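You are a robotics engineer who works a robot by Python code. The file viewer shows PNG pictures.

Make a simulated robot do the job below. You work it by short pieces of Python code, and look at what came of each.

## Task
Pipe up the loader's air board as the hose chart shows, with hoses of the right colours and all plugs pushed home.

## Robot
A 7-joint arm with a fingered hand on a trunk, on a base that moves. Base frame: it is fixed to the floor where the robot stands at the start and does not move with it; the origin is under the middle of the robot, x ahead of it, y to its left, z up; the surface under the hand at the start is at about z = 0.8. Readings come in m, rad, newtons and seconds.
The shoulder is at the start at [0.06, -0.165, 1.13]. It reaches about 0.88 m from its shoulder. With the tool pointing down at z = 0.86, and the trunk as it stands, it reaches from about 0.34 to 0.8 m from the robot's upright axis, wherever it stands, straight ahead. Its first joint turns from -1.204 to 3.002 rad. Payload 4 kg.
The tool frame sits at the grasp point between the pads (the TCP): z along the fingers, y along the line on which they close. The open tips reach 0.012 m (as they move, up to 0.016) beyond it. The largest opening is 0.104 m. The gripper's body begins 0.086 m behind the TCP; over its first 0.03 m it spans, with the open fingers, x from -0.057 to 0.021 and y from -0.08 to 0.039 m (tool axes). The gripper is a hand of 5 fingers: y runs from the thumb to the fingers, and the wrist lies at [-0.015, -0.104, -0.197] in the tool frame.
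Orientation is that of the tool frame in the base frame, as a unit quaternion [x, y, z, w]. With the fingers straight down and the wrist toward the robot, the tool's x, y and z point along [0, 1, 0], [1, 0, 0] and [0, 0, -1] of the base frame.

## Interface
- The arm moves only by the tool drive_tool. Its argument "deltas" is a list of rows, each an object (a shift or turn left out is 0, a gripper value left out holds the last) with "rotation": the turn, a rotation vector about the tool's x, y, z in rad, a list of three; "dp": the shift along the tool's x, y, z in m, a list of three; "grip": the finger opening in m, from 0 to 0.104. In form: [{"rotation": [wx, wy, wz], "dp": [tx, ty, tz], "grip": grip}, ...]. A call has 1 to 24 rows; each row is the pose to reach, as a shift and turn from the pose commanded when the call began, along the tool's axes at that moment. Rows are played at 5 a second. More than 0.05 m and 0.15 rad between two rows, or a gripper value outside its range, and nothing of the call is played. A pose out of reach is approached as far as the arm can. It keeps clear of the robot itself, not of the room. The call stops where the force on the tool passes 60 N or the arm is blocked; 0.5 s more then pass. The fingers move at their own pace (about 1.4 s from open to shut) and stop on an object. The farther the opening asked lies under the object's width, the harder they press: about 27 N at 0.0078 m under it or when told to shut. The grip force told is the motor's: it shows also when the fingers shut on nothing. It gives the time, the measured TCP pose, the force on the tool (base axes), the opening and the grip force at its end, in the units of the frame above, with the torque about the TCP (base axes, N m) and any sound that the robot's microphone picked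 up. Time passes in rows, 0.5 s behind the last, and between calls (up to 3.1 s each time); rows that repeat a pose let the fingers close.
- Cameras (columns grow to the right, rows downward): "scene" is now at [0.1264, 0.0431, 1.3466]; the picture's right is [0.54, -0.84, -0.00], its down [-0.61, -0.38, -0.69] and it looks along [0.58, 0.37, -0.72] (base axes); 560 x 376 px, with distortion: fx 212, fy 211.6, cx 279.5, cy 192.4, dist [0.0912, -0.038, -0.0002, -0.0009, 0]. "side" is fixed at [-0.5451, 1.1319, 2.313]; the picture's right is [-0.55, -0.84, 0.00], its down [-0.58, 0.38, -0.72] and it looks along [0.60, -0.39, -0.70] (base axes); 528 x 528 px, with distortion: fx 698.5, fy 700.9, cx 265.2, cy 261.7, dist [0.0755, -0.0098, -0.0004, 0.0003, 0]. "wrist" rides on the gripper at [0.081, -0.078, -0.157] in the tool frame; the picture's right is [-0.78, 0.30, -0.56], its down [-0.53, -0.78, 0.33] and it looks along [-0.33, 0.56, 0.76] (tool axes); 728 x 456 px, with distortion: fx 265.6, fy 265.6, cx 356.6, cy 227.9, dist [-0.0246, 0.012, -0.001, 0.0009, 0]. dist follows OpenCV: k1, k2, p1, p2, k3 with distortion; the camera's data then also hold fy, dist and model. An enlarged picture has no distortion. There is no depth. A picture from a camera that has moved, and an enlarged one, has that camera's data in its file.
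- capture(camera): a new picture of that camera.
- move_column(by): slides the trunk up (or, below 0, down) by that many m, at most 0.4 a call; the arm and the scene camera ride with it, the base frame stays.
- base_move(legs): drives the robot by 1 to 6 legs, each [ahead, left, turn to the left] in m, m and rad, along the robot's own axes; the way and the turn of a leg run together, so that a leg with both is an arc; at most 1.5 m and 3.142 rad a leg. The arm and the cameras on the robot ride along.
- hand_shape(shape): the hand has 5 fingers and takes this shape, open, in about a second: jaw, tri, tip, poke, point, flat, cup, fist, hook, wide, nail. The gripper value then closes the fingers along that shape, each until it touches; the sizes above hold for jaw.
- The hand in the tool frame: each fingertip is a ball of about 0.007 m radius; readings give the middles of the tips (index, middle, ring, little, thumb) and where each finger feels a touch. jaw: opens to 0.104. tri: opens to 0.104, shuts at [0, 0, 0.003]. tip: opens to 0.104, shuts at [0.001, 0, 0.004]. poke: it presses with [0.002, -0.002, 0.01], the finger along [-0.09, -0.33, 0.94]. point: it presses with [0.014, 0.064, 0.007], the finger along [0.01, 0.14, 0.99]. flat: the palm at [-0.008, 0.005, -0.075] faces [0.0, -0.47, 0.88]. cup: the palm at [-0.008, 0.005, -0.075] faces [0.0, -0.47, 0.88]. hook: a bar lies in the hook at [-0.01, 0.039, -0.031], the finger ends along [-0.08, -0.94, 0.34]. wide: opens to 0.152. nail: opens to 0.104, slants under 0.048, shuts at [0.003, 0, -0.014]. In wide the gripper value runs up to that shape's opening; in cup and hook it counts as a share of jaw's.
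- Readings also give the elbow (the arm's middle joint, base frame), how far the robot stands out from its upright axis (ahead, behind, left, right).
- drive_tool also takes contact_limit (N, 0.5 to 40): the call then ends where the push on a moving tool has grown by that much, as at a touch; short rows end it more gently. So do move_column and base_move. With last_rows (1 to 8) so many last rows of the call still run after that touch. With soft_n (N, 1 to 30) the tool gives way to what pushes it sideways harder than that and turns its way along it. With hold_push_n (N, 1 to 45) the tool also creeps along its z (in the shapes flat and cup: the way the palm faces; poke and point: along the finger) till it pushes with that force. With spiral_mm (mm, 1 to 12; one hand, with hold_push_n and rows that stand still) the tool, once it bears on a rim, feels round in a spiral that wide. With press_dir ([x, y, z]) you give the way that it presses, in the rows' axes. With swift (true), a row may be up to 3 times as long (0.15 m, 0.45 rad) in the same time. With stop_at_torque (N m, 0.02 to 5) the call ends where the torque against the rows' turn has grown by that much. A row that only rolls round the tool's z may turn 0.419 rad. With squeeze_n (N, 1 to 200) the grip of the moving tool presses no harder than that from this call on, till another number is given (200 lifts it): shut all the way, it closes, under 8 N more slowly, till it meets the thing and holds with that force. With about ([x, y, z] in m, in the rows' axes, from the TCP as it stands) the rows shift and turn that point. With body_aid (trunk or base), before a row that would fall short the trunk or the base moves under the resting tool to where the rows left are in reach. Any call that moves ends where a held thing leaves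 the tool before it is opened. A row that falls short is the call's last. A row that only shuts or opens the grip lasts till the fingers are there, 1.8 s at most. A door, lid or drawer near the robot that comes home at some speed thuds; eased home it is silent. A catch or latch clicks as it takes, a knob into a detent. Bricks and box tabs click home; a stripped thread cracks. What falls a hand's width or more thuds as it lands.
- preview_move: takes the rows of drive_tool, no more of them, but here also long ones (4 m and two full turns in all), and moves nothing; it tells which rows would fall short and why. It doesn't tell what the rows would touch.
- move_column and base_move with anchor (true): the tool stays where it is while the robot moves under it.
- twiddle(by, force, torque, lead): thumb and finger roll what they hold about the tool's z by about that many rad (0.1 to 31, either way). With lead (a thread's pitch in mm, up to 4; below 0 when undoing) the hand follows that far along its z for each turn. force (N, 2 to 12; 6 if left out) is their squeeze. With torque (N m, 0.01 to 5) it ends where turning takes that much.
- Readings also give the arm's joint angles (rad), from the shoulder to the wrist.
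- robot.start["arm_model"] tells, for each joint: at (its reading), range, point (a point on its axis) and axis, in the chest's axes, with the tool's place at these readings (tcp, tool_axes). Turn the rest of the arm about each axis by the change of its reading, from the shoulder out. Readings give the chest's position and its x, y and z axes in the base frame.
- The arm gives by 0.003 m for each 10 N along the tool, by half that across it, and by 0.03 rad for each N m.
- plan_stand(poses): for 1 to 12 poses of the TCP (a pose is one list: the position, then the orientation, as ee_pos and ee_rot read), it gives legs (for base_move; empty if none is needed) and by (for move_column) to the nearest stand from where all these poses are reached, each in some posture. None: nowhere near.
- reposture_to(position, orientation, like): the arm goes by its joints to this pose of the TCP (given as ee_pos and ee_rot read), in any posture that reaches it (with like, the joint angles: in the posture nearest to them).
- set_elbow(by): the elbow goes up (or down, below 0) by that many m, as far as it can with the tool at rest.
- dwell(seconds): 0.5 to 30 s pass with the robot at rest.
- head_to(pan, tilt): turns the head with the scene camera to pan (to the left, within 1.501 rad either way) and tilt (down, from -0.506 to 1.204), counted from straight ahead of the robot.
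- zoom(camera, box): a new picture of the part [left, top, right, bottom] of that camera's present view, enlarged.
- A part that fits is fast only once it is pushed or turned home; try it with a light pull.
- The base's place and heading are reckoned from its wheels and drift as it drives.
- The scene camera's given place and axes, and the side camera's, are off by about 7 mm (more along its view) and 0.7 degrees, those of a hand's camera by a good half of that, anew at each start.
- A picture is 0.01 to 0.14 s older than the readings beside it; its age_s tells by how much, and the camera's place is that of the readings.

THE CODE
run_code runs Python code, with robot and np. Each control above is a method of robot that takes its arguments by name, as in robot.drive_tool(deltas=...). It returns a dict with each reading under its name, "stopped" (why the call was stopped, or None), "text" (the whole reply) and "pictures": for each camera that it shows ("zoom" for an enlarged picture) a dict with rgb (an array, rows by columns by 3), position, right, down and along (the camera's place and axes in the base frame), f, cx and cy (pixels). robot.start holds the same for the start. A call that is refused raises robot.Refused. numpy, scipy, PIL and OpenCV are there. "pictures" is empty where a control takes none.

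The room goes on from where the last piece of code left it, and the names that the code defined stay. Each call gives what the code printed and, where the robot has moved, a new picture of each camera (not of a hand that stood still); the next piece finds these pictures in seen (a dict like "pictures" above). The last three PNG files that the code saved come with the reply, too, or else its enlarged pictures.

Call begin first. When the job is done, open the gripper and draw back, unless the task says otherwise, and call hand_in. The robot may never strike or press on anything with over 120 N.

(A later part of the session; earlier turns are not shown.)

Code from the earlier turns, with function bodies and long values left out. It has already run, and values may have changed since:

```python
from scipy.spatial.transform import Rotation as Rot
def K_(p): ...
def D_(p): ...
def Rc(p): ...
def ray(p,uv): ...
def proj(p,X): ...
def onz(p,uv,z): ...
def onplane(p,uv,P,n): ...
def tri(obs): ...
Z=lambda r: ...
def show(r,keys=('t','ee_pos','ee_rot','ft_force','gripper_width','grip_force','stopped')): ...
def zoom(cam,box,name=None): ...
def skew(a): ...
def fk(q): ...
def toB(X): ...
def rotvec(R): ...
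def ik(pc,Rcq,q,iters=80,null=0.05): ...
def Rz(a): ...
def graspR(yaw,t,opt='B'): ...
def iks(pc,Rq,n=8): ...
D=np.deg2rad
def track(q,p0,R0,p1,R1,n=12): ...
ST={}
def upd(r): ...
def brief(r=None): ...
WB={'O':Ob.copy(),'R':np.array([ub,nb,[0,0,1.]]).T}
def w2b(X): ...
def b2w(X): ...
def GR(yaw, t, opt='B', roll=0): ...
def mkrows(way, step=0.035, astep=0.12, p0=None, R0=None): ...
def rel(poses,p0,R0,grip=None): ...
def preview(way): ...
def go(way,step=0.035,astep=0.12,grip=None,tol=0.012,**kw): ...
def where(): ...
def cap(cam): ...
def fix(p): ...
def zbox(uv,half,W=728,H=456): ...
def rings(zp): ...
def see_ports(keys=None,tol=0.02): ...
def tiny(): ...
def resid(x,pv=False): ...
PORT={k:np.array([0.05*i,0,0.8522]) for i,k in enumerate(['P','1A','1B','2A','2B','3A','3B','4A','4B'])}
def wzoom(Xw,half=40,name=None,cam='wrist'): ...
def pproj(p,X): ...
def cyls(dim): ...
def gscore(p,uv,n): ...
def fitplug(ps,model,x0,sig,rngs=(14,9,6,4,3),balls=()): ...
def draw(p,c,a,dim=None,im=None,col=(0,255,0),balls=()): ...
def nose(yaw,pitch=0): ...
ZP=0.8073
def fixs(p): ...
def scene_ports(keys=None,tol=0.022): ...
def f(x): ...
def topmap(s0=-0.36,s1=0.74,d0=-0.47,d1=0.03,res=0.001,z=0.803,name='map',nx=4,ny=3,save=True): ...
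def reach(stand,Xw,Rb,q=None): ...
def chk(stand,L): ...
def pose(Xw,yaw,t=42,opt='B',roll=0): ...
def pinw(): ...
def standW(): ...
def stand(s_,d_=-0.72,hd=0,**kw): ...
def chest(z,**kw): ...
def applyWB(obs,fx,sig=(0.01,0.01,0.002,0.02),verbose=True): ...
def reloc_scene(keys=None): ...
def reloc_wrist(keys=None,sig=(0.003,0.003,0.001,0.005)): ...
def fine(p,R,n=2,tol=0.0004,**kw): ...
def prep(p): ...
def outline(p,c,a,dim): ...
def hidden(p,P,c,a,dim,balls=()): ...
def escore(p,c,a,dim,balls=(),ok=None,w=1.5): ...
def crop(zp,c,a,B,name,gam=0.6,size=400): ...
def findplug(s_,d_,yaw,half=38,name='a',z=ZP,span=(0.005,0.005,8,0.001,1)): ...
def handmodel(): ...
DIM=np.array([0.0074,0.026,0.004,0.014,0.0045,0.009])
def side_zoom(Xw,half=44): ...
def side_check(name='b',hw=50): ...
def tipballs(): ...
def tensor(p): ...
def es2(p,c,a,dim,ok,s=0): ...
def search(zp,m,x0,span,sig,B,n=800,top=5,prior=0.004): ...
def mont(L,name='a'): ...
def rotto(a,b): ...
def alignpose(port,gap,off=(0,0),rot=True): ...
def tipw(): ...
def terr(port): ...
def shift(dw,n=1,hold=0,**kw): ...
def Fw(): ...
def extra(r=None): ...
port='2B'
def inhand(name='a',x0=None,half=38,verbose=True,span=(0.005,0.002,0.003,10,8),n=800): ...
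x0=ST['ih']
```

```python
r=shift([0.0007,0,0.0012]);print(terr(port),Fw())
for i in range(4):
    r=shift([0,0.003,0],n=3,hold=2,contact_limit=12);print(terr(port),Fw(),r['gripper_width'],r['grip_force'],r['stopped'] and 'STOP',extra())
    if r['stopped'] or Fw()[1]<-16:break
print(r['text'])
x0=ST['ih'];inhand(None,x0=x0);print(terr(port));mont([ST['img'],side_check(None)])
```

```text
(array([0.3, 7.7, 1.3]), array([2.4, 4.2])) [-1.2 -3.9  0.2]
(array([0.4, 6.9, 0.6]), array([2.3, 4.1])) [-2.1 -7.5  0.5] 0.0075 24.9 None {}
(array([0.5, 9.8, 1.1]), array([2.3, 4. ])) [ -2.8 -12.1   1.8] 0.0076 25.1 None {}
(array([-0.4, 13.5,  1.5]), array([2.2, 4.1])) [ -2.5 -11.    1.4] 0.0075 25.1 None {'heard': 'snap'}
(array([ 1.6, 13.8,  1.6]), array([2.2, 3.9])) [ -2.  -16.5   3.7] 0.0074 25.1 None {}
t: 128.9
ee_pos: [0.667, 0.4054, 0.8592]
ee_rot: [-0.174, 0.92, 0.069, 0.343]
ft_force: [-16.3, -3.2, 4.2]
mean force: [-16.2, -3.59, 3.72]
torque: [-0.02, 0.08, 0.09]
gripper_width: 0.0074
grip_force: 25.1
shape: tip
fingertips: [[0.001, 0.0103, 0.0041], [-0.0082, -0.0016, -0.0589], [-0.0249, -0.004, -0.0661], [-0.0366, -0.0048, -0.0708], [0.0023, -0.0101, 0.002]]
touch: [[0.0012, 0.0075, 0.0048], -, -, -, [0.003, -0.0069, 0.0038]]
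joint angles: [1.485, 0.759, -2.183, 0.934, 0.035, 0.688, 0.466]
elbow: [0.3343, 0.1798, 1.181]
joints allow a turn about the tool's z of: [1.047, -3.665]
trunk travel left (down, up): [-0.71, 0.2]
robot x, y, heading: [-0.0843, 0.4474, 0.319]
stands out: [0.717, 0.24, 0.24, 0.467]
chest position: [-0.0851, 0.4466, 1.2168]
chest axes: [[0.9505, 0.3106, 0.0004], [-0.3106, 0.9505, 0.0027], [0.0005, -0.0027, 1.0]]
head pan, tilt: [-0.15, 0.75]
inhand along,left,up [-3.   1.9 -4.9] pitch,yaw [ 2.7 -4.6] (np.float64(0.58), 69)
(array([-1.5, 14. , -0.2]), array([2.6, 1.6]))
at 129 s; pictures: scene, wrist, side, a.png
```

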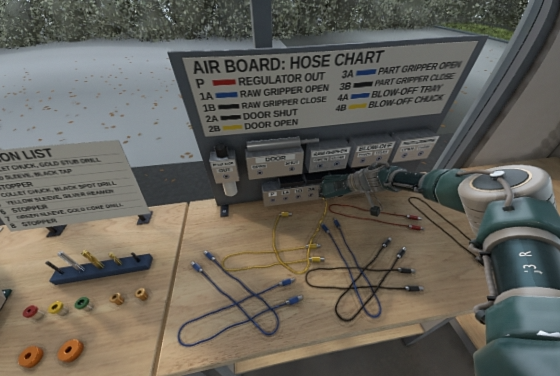

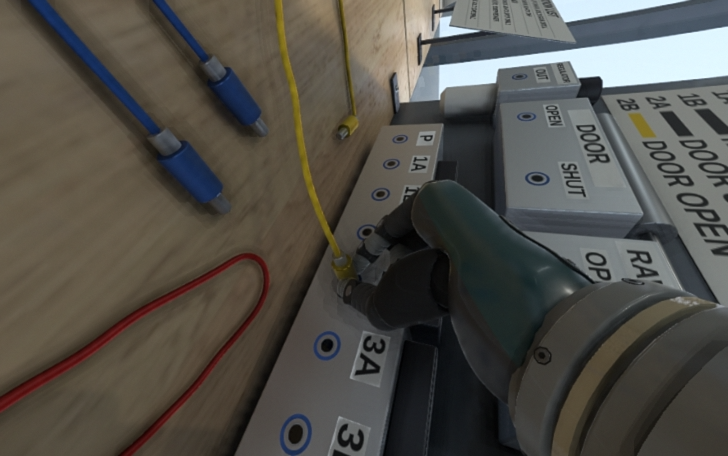

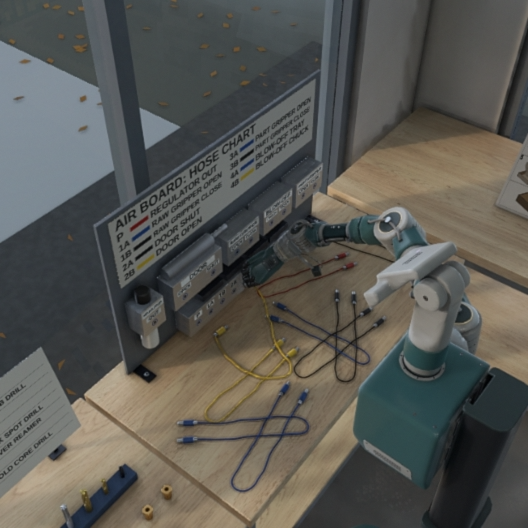

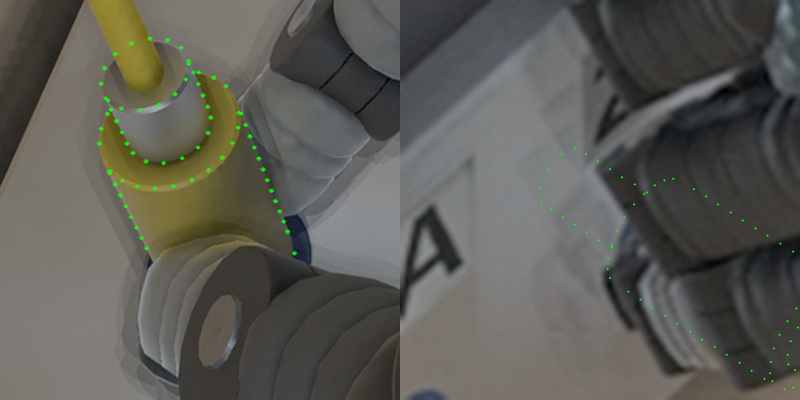

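```python
for i in range(6):
    r=shift([0,-0.002,0],n=2,hold=2);print(terr(port),Fw(),extra())
    if Fw()[1]>2.5:break
r=shift([0,0.001,0],n=1,hold=2);print(Fw())
r=upd(robot.drive_tool(deltas=[{'grip':0.03}]));where()
r=shift([0,-0.025,0.025],n=5,contact_limit=6);where()
r=shift([0,-0.03,0.03],n=3);where()
wzoom(PORT[port]+[0,-0.015,0],38,'a');wzoom(PORT[port]+[0,-0.015,0],44,'b',cam='side');
```

```text
(array([-1.6, 14.1, -0.1]), array([2.5, 1.7])) [ -2.3 -15.2   2.8] {}
(array([-1.5, 14. , -0.2]), array([2.6, 1.8])) [ -2.  -12.    3.2] {}
(array([-1.6, 13.6, -0.3]), array([2.6, 1.9])) [-1.2 -4.8  2.4] {}
(array([-3.4, 13.2,  0.3]), array([2.7, 2.1])) [-1.9 -2.6  1.5] {}
(array([-3.2, 12.6,  0.3]), array([2.7, 2.2])) [-2.5  2.   0.9] {}
(array([-2.6, 12.7, -0.2]), array([2.9, 2.3])) [-2.7  5.2 -0.1] {}
[-2.7  4.  -0.3]
W [ 0.1984 -0.0133  0.859 ] F_w [-0.2  0.4  0.2] w 0.0323 gf 0.1 q [ 1.49  0.79 -2.18  0.99  0.03  0.65  0.46] elbowW [ 0.31 -0.41  1.19] 
W [ 0.1988 -0.0413  0.8842] F_w [0.4 1.1 0.3] w 0.0324 gf 0.0 q [ 1.61  0.89 -2.23  1.19 -0.03  0.57  0.5 ] elbowW [ 0.33 -0.43  1.21] 
W [ 0.1995 -0.07    0.9131] F_w [-0.4 -0.3 -0.2] w 0.0324 gf 0.1 q [ 1.74  1.   -2.28  1.38 -0.17  0.52  0.64] elbowW [ 0.36 -0.46  1.23]
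at 140 s; pictures: scene, wrist, side, a.png, b.png
```

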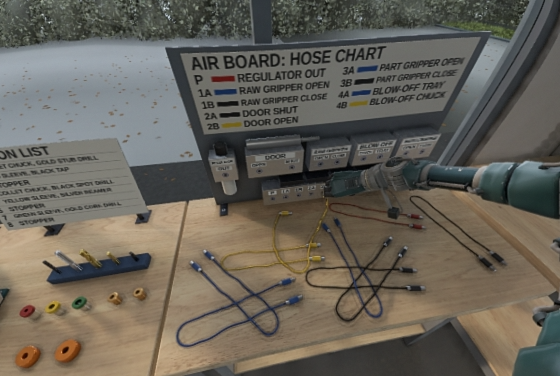

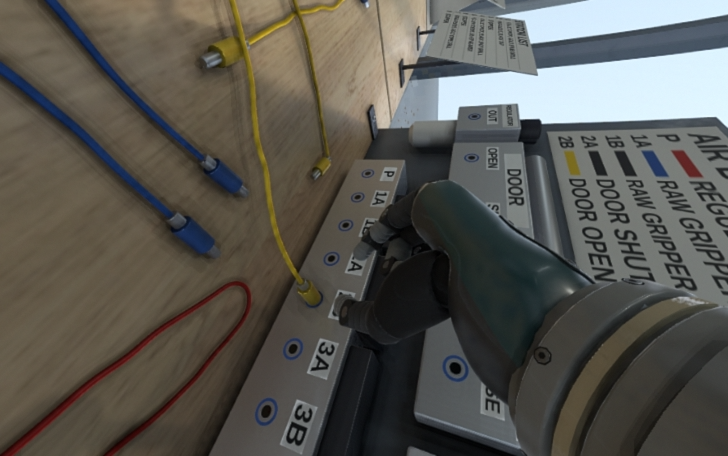

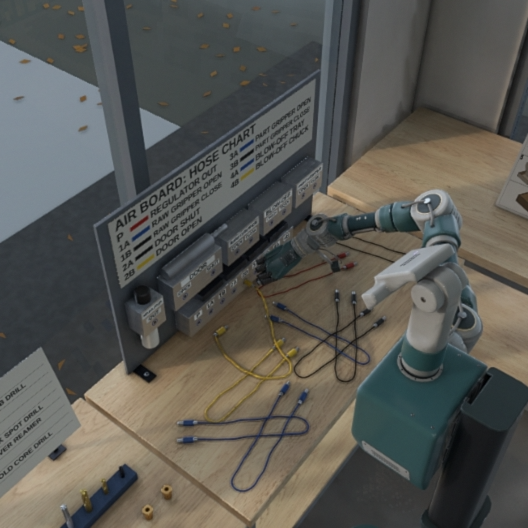

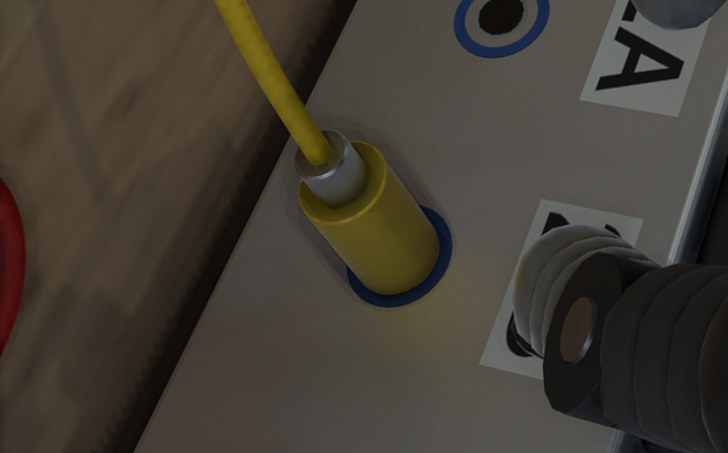

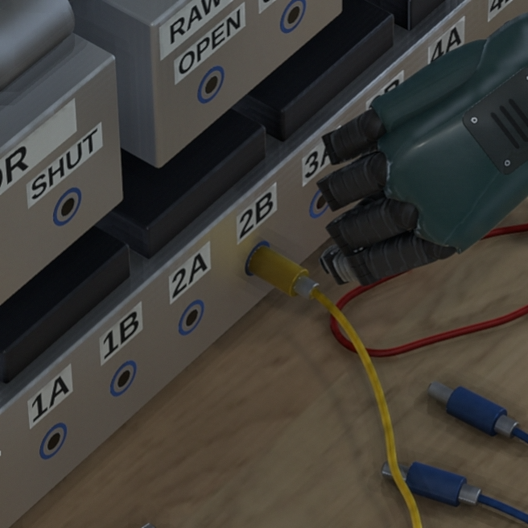

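```python
def seated(port,name=None):
    zp=wzoom(PORT[port]+[0,-0.015,0],38);B=tipballs()
    m=lambda x:(w2b(PORT[port]+[x[0],x[1]-0.013,x[2]]),nose(x[3],x[4]),DIM)
    x,q=search(zp,m,np.zeros(5),(0.002,0.004,0.002,4,4),None,B,n=400,top=3);c,a,_=m(x);ST['img']=crop(zp,c,a,B,name)
    print('seated',port,(x[:3]*1000).round(1),x[3:].round(1),q);return x
reloc_wrist();seated('2B','a')
def park(): 
    s_=standW()[0];go([pose([s_+0.42,-0.3,1.1],-30,35)])
go([pose([0.25,-0.2,1.0],-10)]);park();where();topmap();
```

```text
reloc n=9 [-2.   0.1 -0.5 -0.5] rms 0.11 z0 -0.5
seated 2B [-0.4  0.6 -0.9] [-0.5  2.5] (np.float64(0.599), 94)
W [ 0.328  -0.3032  1.104 ] F_w [-0.2  0.4 -0.7] w 0.0324 gf 0.1 q [ 2.22  1.93 -1.84  2.12 -1.41  1.13  2.08] elbowW [ 0.4  -0.74  1.15]
at 144 s; pictures: scene, wrist, side, a.png, map.png
```

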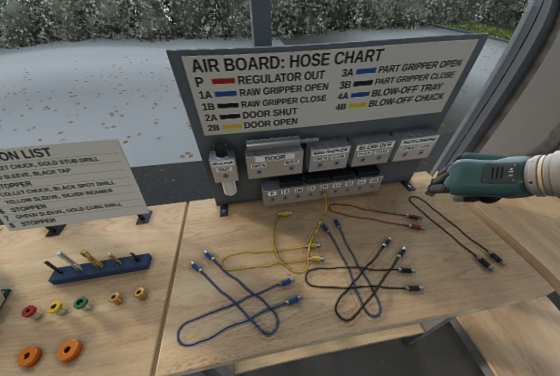

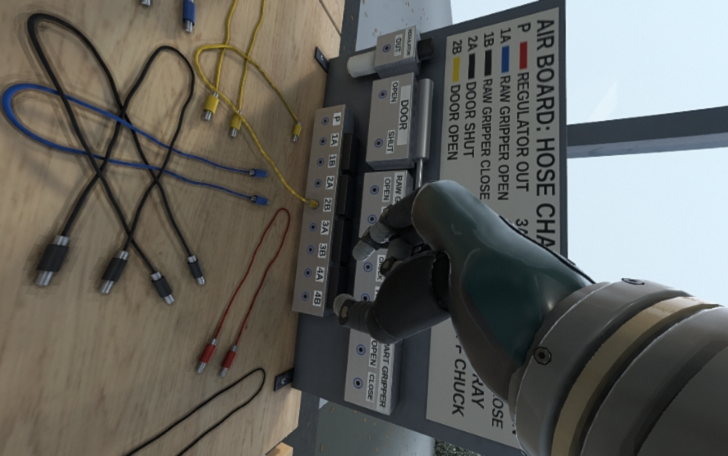

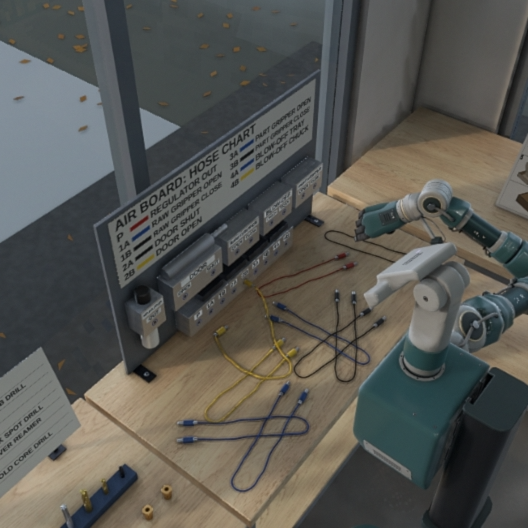

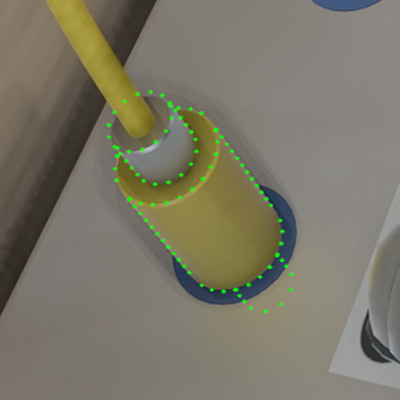

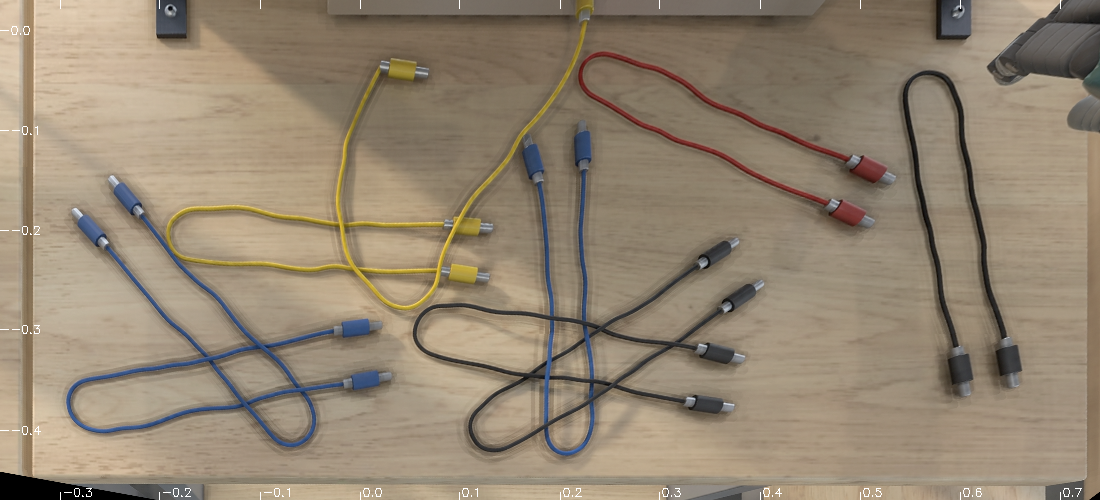

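```python
def quat(R): return Rot.from_matrix(R).as_quat().tolist()
def repost(pR,like=None):
    if like is None:
        like=reach(standW(),b2w(pR[0]),pR[1])[0]
    r=upd(robot.reposture_to(position=list(map(float,pR[0])),orientation=quat(pR[1]),like=[float(v) for v in like]));where()
go([pose([0.15,-0.25,1.08],-40)]);where()
if ST['q'][5]>0: repost(pose([0.1,-0.22,1.05],-50))
go([pose([0.04,-0.1,0.9],-65),pose([0.038,-0.05,0.84],-65)],grip=0.03,contact_limit=8);where()
reloc_wrist()
pl=findplug(0.04,-0.043,-95)
```

```text
W [ 0.1519 -0.2508  1.0813] F_w [-0.2 -0.3  0.3] w 0.0324 gf 0.1 q [ 0.57  1.25 -0.35  2.48 -2.25  1.3   3.01] elbowW [ 0.4  -0.58  1.13] 
W [ 0.0983 -0.2219  1.052 ] F_w [0.7 0.5 0.3] w 0.0324 gf 0.0 q [ 1.3   1.08 -1.25  2.42  0.64 -1.47  0.32] elbowW [ 0.37 -0.49  1.16] 
W [ 0.034  -0.0496  0.844 ] F_w [ 0.1 -0.7 -0.4] w 0.0324 gf 0.2 q [ 1.06  0.49 -1.45  1.52  0.17 -1.26  0.54] elbowW [ 0.23 -0.38  1.06] 
reloc n=3 [ 1.6 -0.5 -0.  -0.4] rms 0.03 z0 -0.6
plug [  0.0424  -0.0381 -98.579    0.8052   0.0259] (np.float64(0.502), 98)
at 168 s; pictures: scene, wrist, side, a.png
```

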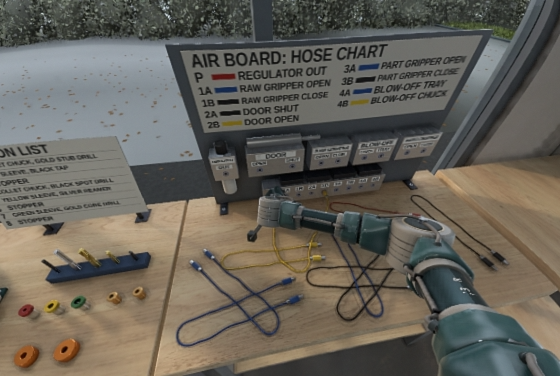

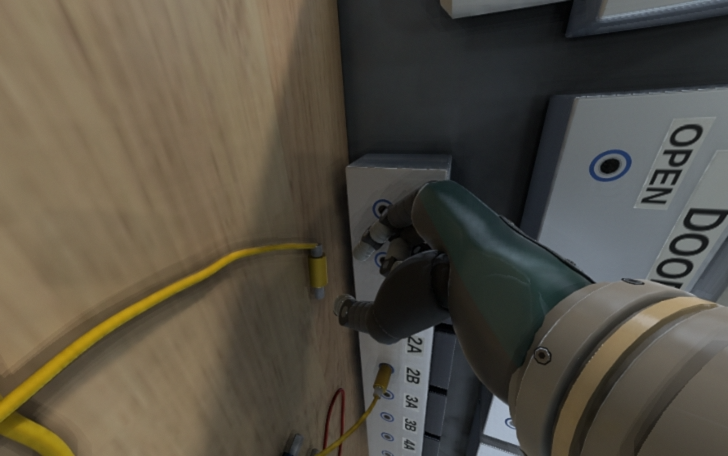

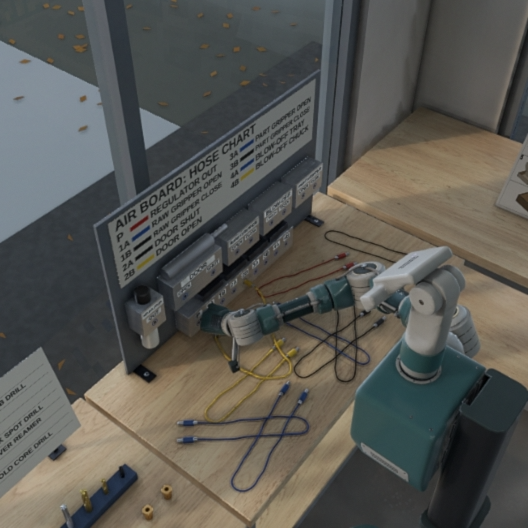

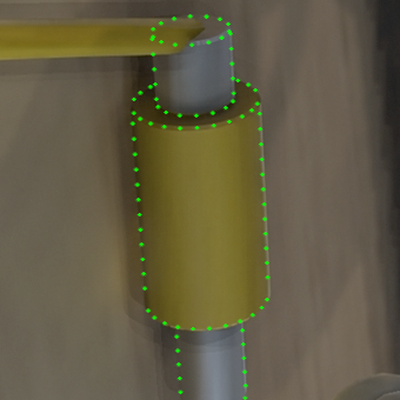

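```python
def findplug(s_,d_,yaw,half=38,name='a',z=ZP,span=(0.005,0.005,8,0.0006,1.0)):
    zp=wzoom([s_,d_,z],half);m=lambda x:(w2b([x[0],x[1],x[3]]),nose(x[2],x[4]),DIM);B=tipballs()
    x,q=search(zp,m,[s_,d_,yaw,z,0],span,None,B,n=1200)
    c,a,_=m(x);ST['img']=crop(zp,c,a,B,name,0.7);ST['zp']=zp
    print('plug',x.round(4),q);return x[:3]
def down(P0,yaw,t=42,opt='B',grip=0.03,roll=0):
    go([pose([*P0,0.819],yaw,t,opt,roll)],grip=grip,step=0.01,contact_limit=5)
    if ST['r']['stopped']: print('early touch',pinw());return False
    e=np.array([*P0,0.814])-pinw();shift(e,n=2,contact_limit=4)
    e=np.array([*P0,0.803])-pinw();r=shift([0,0,e[2]],n=11,contact_limit=2.5)
    e=pinw()-[*P0,ZP];print('down',(e*1000).round(1),Fw(),bool(r['stopped']))
    return e[2]<0.0045
def close(sq=25):
    upd(robot.drive_tool(deltas=[{'grip':0.0}],squeeze_n=6))
    r=upd(robot.drive_tool(deltas=[{'grip':0.0}]*3,squeeze_n=sq));print('closed',r['gripper_width'],r['grip_force'],Fw())
pl=findplug(0.04,-0.041,-98,name=None)
P0=pl[:2]+[-0.001,-0.002]
if down(P0,-74,grip=0.032):
    close();shift([0,-0.01,0.025],n=4);where();inhand('a',span=(0.006,0.002,0.003,10,15))
```

```text
plug [  0.0411  -0.0395 -98.6266   0.8062  -0.0297] (np.float64(0.504), 98)
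down [ 0.4 -1.1  1.4] [-0.5 -0.1 -0.1] True
closed 0.0118 11.4 [-0.   0.1  1.4]
W [ 0.0392 -0.0538  0.837 ] F_w [-0.3  0.   0.1] w 0.012 gf 11.0 q [ 1.04  0.43 -1.43  1.44  0.16 -1.39  0.62] elbowW [ 0.2  -0.38  1.05] 
inhand along,left,up [ 0.8 -0.3 -2. ] pitch,yaw [ -0.1 -12.8] (np.float64(0.61), 70)
at 176 s; pictures: scene, wrist, side, a.png
```

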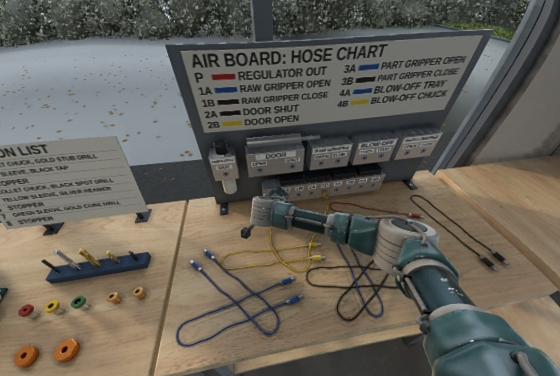

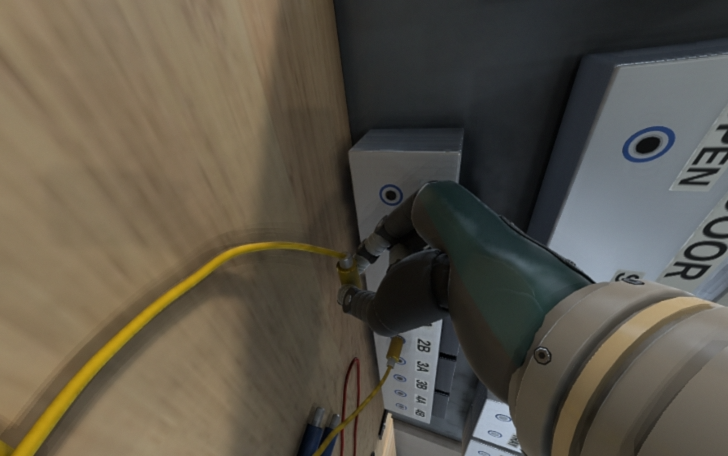

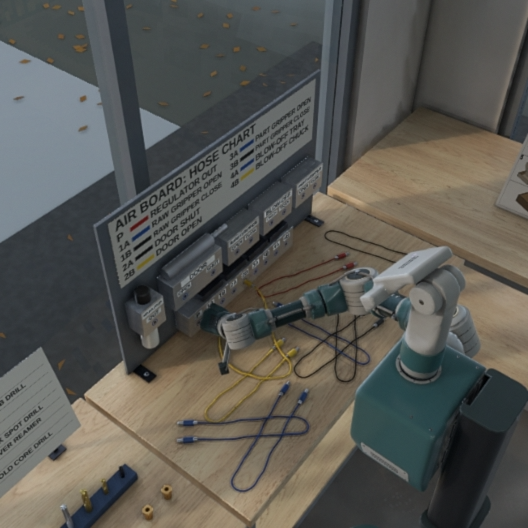

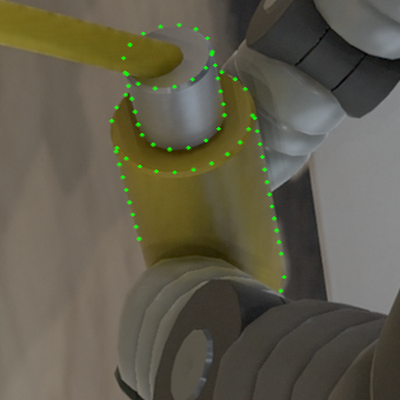

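```python
way=[pose([-0.02,-0.1,0.87],-45),pose([-0.12,-0.1,0.87],-10),pose([-0.23,-0.075,0.83],10)]
print(preview(way));go(way,step=0.02,astep=0.08);where();inhand(None,span=(0.006,0.002,0.003,10,15))
topmap(s1=0.45,nx=3);
```

```text
every row is in reach
fingertips at the last pose, as now bent (base frame): [[0.459, 0.798, 0.828], [0.435, 0.771, 0.881], [0.442, 0.774, 0.897], [0.448, 0.775, 0.909], [0.471, 0.777, 0.83]]
W [-0.229  -0.0786  0.8318] F_w [ 0.6 -0.4 -0.2] w 0.0107 gf 11.2 q [ 1.4   0.22 -2.    1.32  0.94 -0.17 -0.35] elbowW [ 0.14 -0.32  1.14] 
inhand along,left,up [ 0.8  0.4 -1.2] pitch,yaw [  0.4 -15.6] (np.float64(0.615), 68)
at 181 s; pictures: scene, wrist, side, map.png
```

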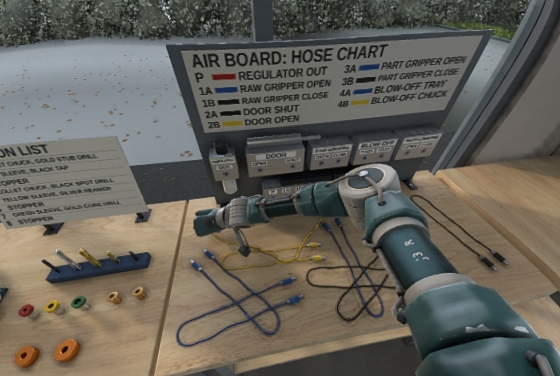

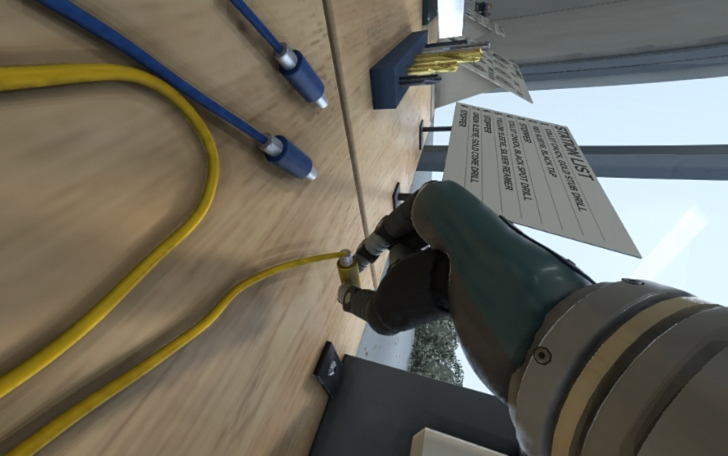

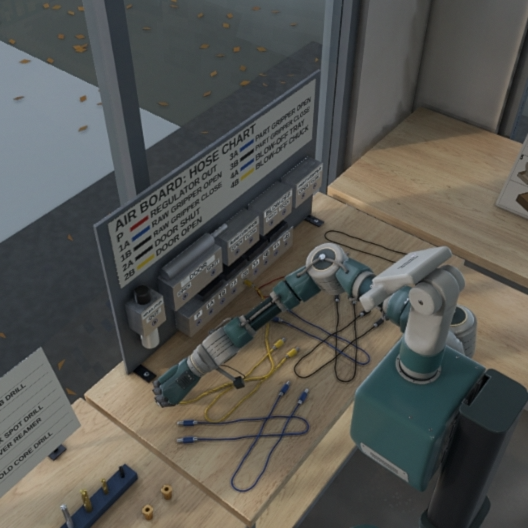

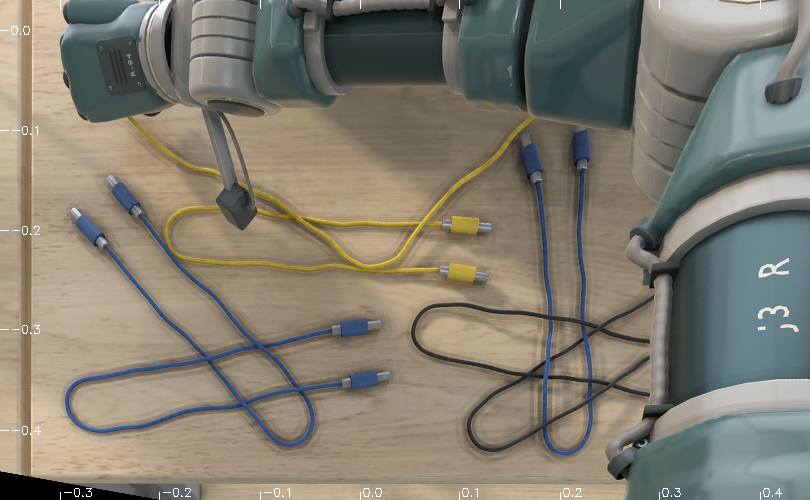

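```python
def setdown():
    dz=pinw()[2]-0.814
    if dz>0: shift([0,0,-dz],n=max(1,int(dz/0.006)),contact_limit=4)
    r=shift([0,0,-0.009],n=9,contact_limit=2.5);print('set',pinw(),bool(r['stopped']))
    upd(robot.drive_tool(deltas=[{'grip':0.03}]));shift([0,0,0.05],n=4)
setdown()
go([pose([-0.15,-0.15,0.98],0)]);go([pose([0.2,-0.2,1.05],-35)]);where()
stand(0.12,-0.71)
upd(robot.head_to(pan=0,tilt=0.75));go([pose([0.55,-0.25,1.05],-60)]);where();reloc_scene();topmap();
```

```text
set [-0.2307 -0.0737  0.8124] True
W [ 0.1987 -0.2005  1.0499] F_w [-0.3  0.4 -0.6] w 0.0286 gf 0.0 q [ 1.67  1.49 -1.67  2.26  0.99 -0.79 -0.22] elbowW [ 0.41 -0.61  1.21] 
stand [ 0.121 -0.711 -1.304  1.208] 
W [ 0.5467 -0.252   1.0535] F_w [0.2 0.2 0.6] w 0.0286 gf 0.0 q [ 1.63  1.72 -1.61  2.23  0.88 -0.92 -0.05] elbowW [ 0.62 -0.69  1.2 ] 
reloc n=12 [-2.9 -3.3  0.6 -1. ] rms 0.38 z0 0.0
at 198 s; pictures: scene, wrist, side, map.png
```

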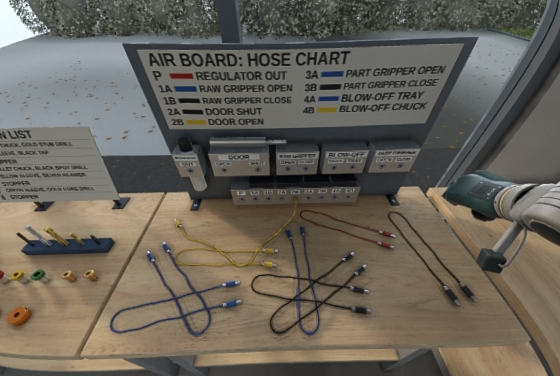

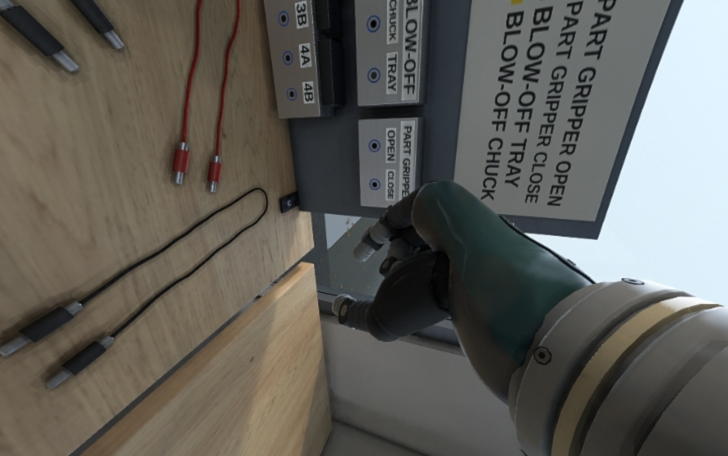

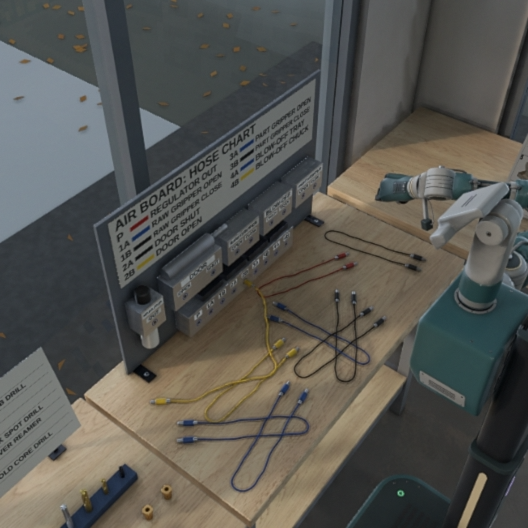

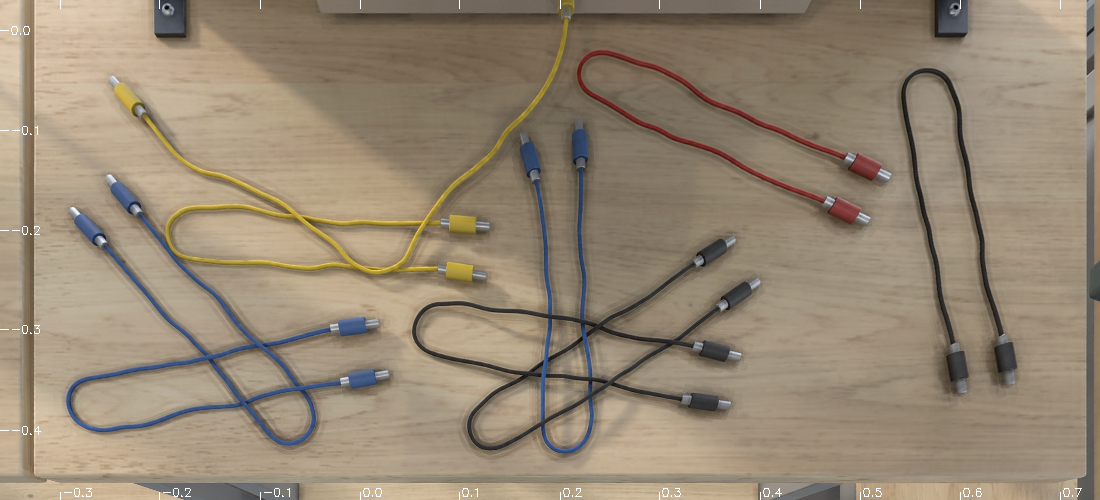

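```python
def hover(s_,d_,yaw,t=42,opt='B',via=True,z=0.845):
    n=np.array([-np.sin(D(yaw)),np.cos(D(yaw))])
    way=([pose([s_,d_,0.93],yaw,t,opt)] if via else [])+[pose([s_,d_,z],yaw,t,opt)]
    pv=preview(way)
    if not pv.startswith('every row'): print(pv);return False
    ST['tilt']=t;ST['opt']=opt
    if via and not go(way[:1],grip=0.03): return False
    ok=go(way[-1:],step=0.02,contact_limit=8);where();return ok
def grab(pl,t=42,opt='B',dyaw=0,back=0.001,grip=0.03,lift=0.03):
    n=np.array([-np.sin(D(pl[2])),np.cos(D(pl[2]))]);P0=pl[:2]-back*n
    if not down(P0,pl[2]+dyaw,t,opt,grip): return False
    close()
    if ST['r']['gripper_width']<0.005: print('nothing held');return False
    shift([0,0,lift],n=4);where();return True
if hover(0.502,-0.138,-115):
    reloc_wrist();pl=findplug(0.502,-0.138,-115,name=None);o1=ST['img']
    if grab(pl): inhand(None);mont([o1,ST['img']])
```

```text
W [ 0.5018 -0.1376  0.8493] F_w [-0.8 -0.5 -1.3] w 0.0286 gf 0.1 q [ 1.3   0.8  -1.77  1.48  0.52 -1.57  1.09] elbowW [ 0.52 -0.42  1.13] 
reloc n=2 [-1.9  1.   0.2  0.8] rms 0.07 z0 0.2
plug [   0.5018   -0.1391 -114.7723    0.8072   -0.9625] (np.float64(0.578), 94)
down [0.2 1.4 1.5] [0.1 0.3 0.2] True
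closed 0.0079 24.5 [ 1.2 -0.1  3.5]
W [ 0.5003 -0.1386  0.8414] F_w [-0.5  0.9 -0.2] w 0.0072 gf 10.8 q [ 1.3   0.79 -1.78  1.48  0.53 -1.56  1.1 ] elbowW [ 0.52 -0.42  1.13] 
inhand along,left,up [ 2.2  0.1 -3.1] pitch,yaw [-2.8 -3.8] (np.float64(0.629), 69)
at 213 s; pictures: scene, wrist, side, a.png
```

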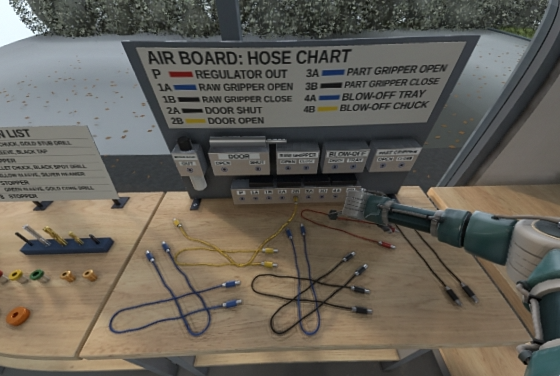

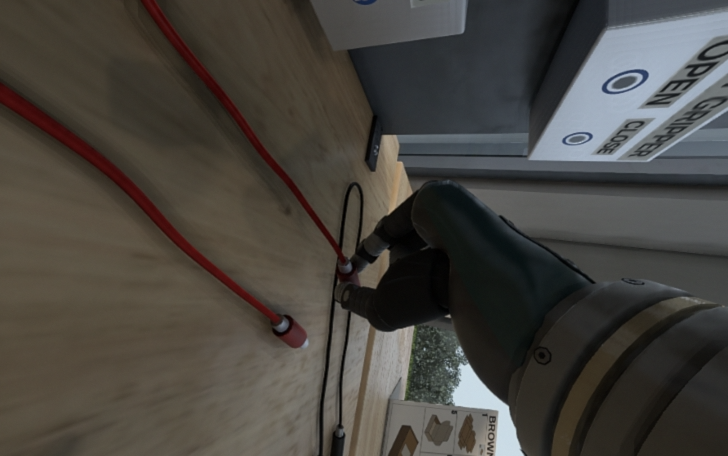

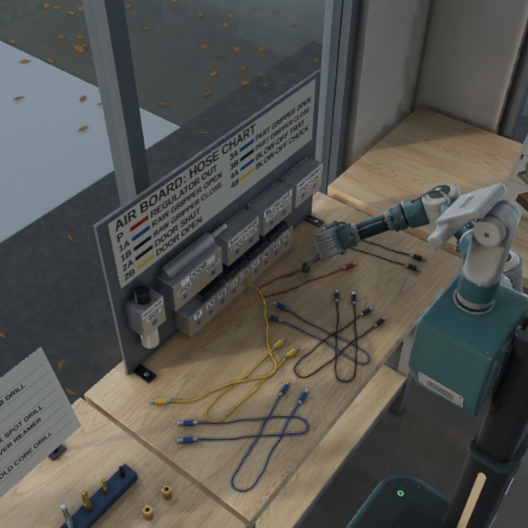

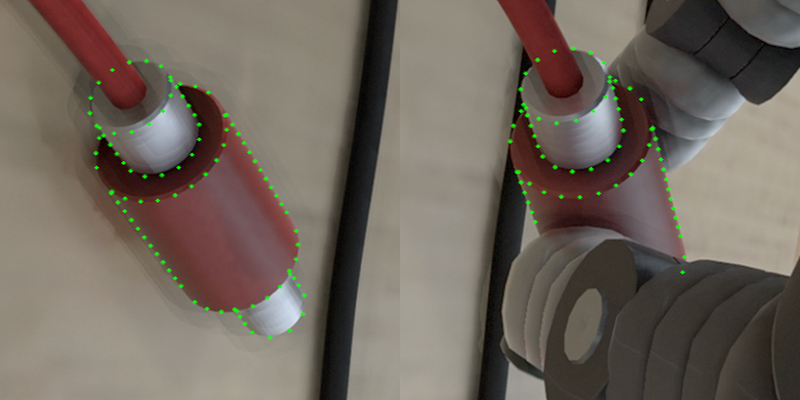

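```python
def carry(way,**kw):
    pv=preview(way)
    if not pv.startswith('every row'): print(pv);return False
    ok=go(way,step=0.02,astep=0.08,**kw);where();return ok and ST['r']['gripper_width']>0.004
def near(port,n=7):
    return sorted(PORT,key=lambda k:np.linalg.norm(PORT[k]-PORT[port]))[:n]
def lineup(port,gap=0.008):
    reloc_wrist(near(port,9),sig=(0.004,0.004,0.002,0.004));inhand(None,x0=ST['ih']*[1,0,1,1,1])
    go([alignpose(port,gap+0.004)],step=0.008,astep=0.05,contact_limit=6)
    reloc_wrist(near(port),sig=(0.002,0.002,0.002,0.002));inhand(None,x0=ST['ih'],span=(0.004,0.0015,0.002,5,5),n=400);print(terr(port))
    e,a=terr(port)
    if np.abs(a).max()>2: go([alignpose(port,gap+0.002)],step=0.008,astep=0.05,contact_limit=6)
    for i in range(4):
        e,_=terr(port)
        if np.hypot(e[0],e[2])<0.5 and abs(e[1]+gap*1000)<2.5:break
        shift([-0.8*e[0]/1000,(-gap-e[1]/1000),-0.8*e[2]/1000],contact_limit=5)
    print('lined',port,terr(port),Fw())
    mont([ST['img'],side_check(None)])
if carry([pose([0.47,-0.19,0.9],-80),pose([0.36,-0.2,0.92],-25),pose([0.1,-0.15,0.91],0),pose([0,-0.11,0.88],0),pose([0,-0.06,0.855],0)]):
    port='P';lineup(port)
```

```text
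W [-0.0001 -0.0615  0.8561] F_w [-0.1 -0.4 -0.2] w 0.0082 gf 11.0 q [ 1.47  0.22 -2.    1.36  0.66 -0.31  0.08] elbowW [ 0.35 -0.32  1.16] 
reloc n=3 [ 1.4  0.8 -0.2 -0.1] rms 0.06 z0 0.1
inhand along,left,up [ 4.3 -2.1 -3.7] pitch,yaw [-0.5 -0.5] (np.float64(0.61), 67)
reloc n=2 [ 0.2 -0.7 -0.9  0.1] rms 0.12 z0 -0.8
inhand along,left,up [ 3.4 -3.1 -4.5] pitch,yaw [-1.   0.4] (np.float64(0.606), 67)
(array([ -0. , -13.5,   0.3]), array([-0.8, -0.6]))
lined P (array([ 0.3, -9.2,  1. ]), array([-0.8, -0.6])) [-0.2 -0.2 -0.4]
at 227 s; pictures: scene, wrist, side, a.png
```

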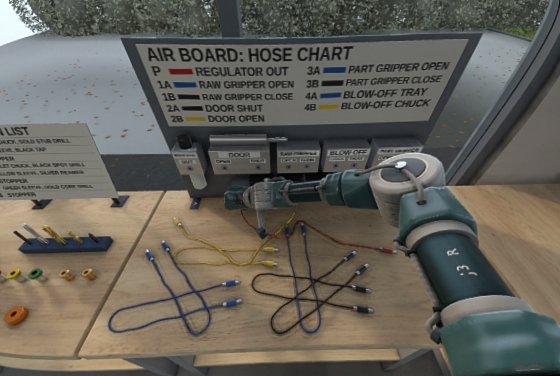

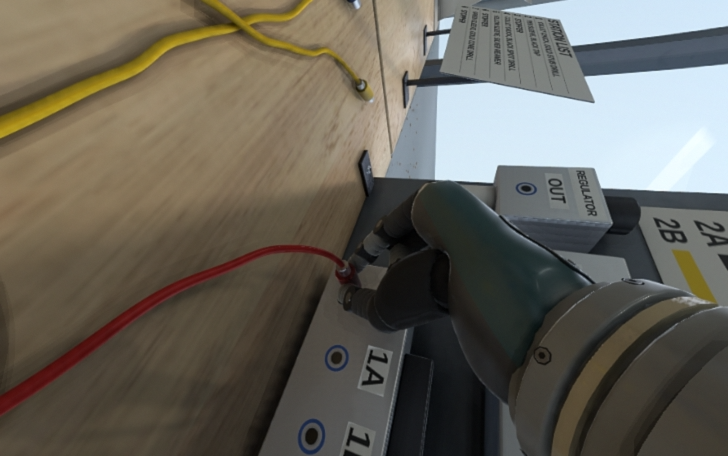

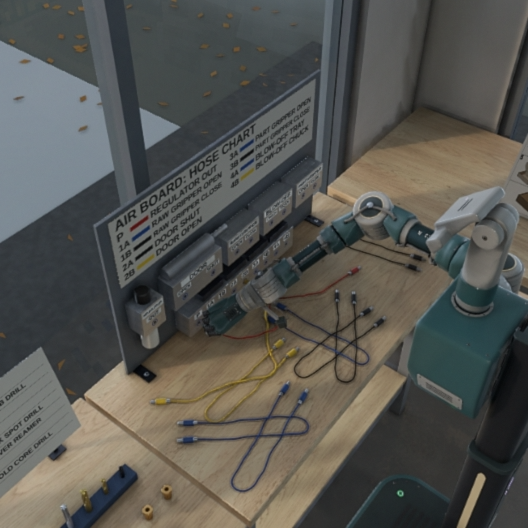

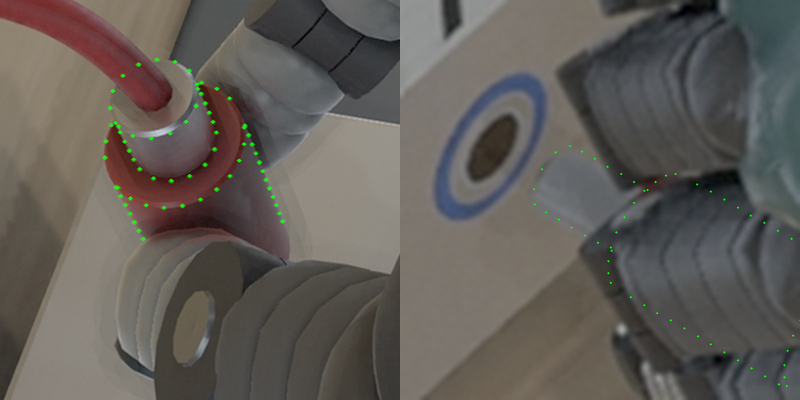

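```python
def push(port,fmax=20):
    e,_=terr(port);snap=False;log=[]
    n=int(round(3.0-e[1]))
    r=shift([-e[0]/2000,n/1000,-e[2]/2000],n=n,contact_limit=5);e,_=terr(port);log.append((tuple(e),tuple(Fw())))
    if r['stopped'] and e[1]<1.5: print('blocked at the mouth',e,Fw());return False
    for i in range(8):
        F=Fw();cx=np.clip(F[0]*0.00012,-0.0006,0.0006);cz=np.clip(F[2]*0.0002,-0.0006,0.0006)
        r=shift([cx,0.005 if i<2 else 0.003,cz],n=3,hold=2,contact_limit=14);e,_=terr(port);h=r.get('heard')
        print('  ',e,Fw(),r['gripper_width'],h or '',r['stopped'] and 'STOP' or '')
        if h and ('snap' in h or 'click' in h): snap=True;break
        if Fw()[1]<-fmax or e[1]>21 or r['gripper_width']<0.004: break
    if snap:
        if Fw()[1]>-12: r=shift([0,0.002,0],n=2,hold=2,contact_limit=10);print('  seat',terr(port)[0],Fw())
    return snap
def release(port,test=True):
    if test:
        for i in range(6):
            F=Fw()[1];st=float(np.clip((3.5-F)*0.00045,0.001,0.008))
            r=shift([0,-st,0],n=2,hold=2)
            if Fw()[1]>2.5:break
        print('  pull',terr(port)[0],Fw())
    r=upd(robot.drive_tool(deltas=[{'grip':0.03}]))
    r=shift([0,-0.025,0.025],n=5,contact_limit=6)
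    if not r['stopped']: r=shift([0,-0.03,0.03],n=3,contact_limit=8)
    where();reloc_wrist(near(port));seated(port,'a')
if push(port): release(port)
else: inhand(None,x0=ST['ih']);print(terr(port));mont([ST['img'],side_check(None)])
```

```text
[-0.8  6.5  0.9] [-0.8 -5.   0.2] 0.0063  
   [-0.2  9.5  0.4] [-0.7 -7.3  0.6] 0.0062  
   [-2.1 10.9  1.6] [  1.2 -11.7   1.1] 0.0062  
   [-2.4 11.7  1.5] [  2.5 -15.7   0.7] 0.0064  
   [-1.2 17.4  1.5] [  1.7 -12.7   1.8] 0.0066 snap 
  pull [ 0.1 14.8  1.3] [-2.2  3.3 -1.1]
W [-0.0019 -0.0764  0.9171] F_w [ 0.8 -0.1  0. ] w 0.0338 gf 0.1 q [ 1.61  0.26 -2.01  1.51  0.73 -0.37  0.1 ] elbowW [ 0.37 -0.32  1.21] 
reloc n=3 [-0.5 -0.6  0.9  0.3] rms 0.12 z0 0.0
seated P [ 0.7 -0.6  0.1] [ 2.4 -1.3] (np.float64(0.59), 92)
at 245 s; pictures: scene, wrist, side, a.png
```

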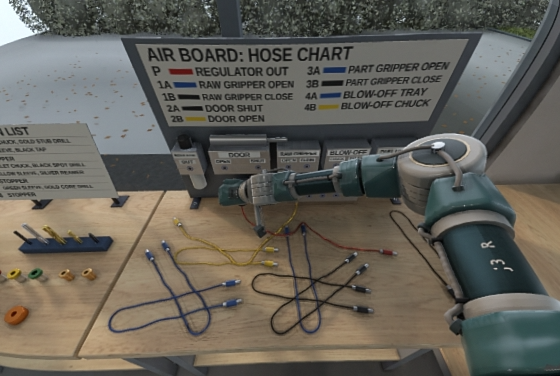

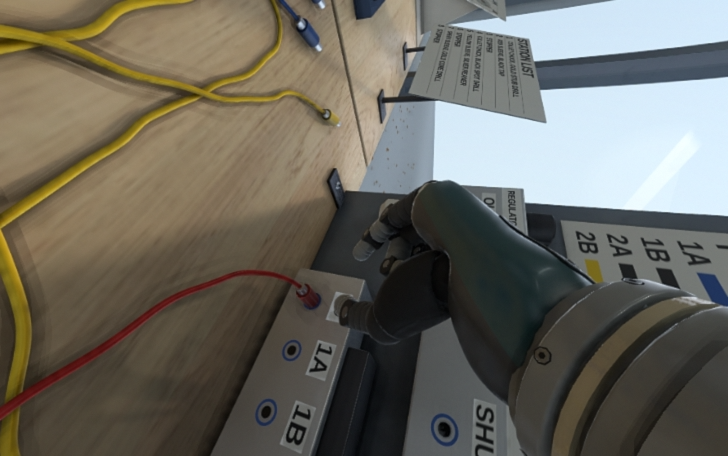

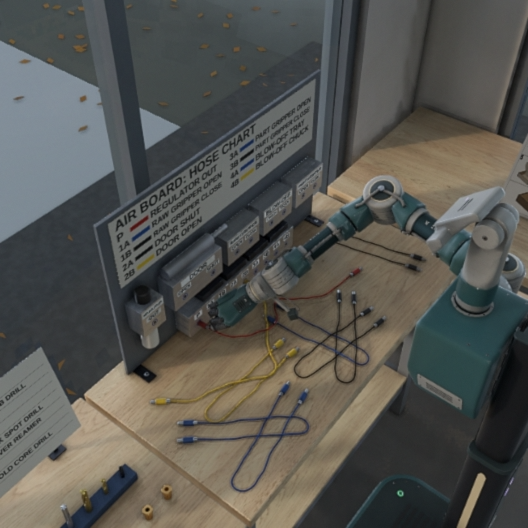

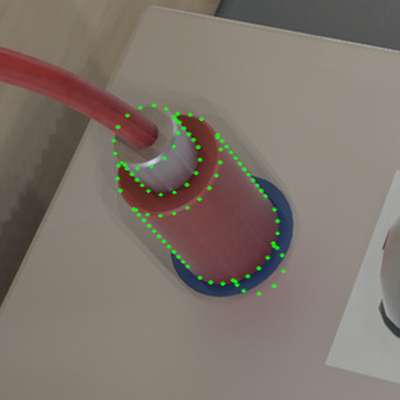

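```python
def aside(**kw):
    s_=standW()[0];P=pinw()
    go([pose([P[0],min(P[1],-0.16),max(P[2],1.02)],-10),pose([s_+0.43,-0.27,1.07],-55)]);where()
    return topmap(**kw)
aside();
```

```text
W [ 0.5537 -0.27    1.0748] F_w [ 0.1 -0.8  0.1] w 0.0337 gf 0.1 q [ 1.92  1.81 -1.74  2.25  1.08 -0.96 -0.32] elbowW [ 0.62 -0.72  1.17]
at 250 s; pictures: scene, wrist, side, map.png
```

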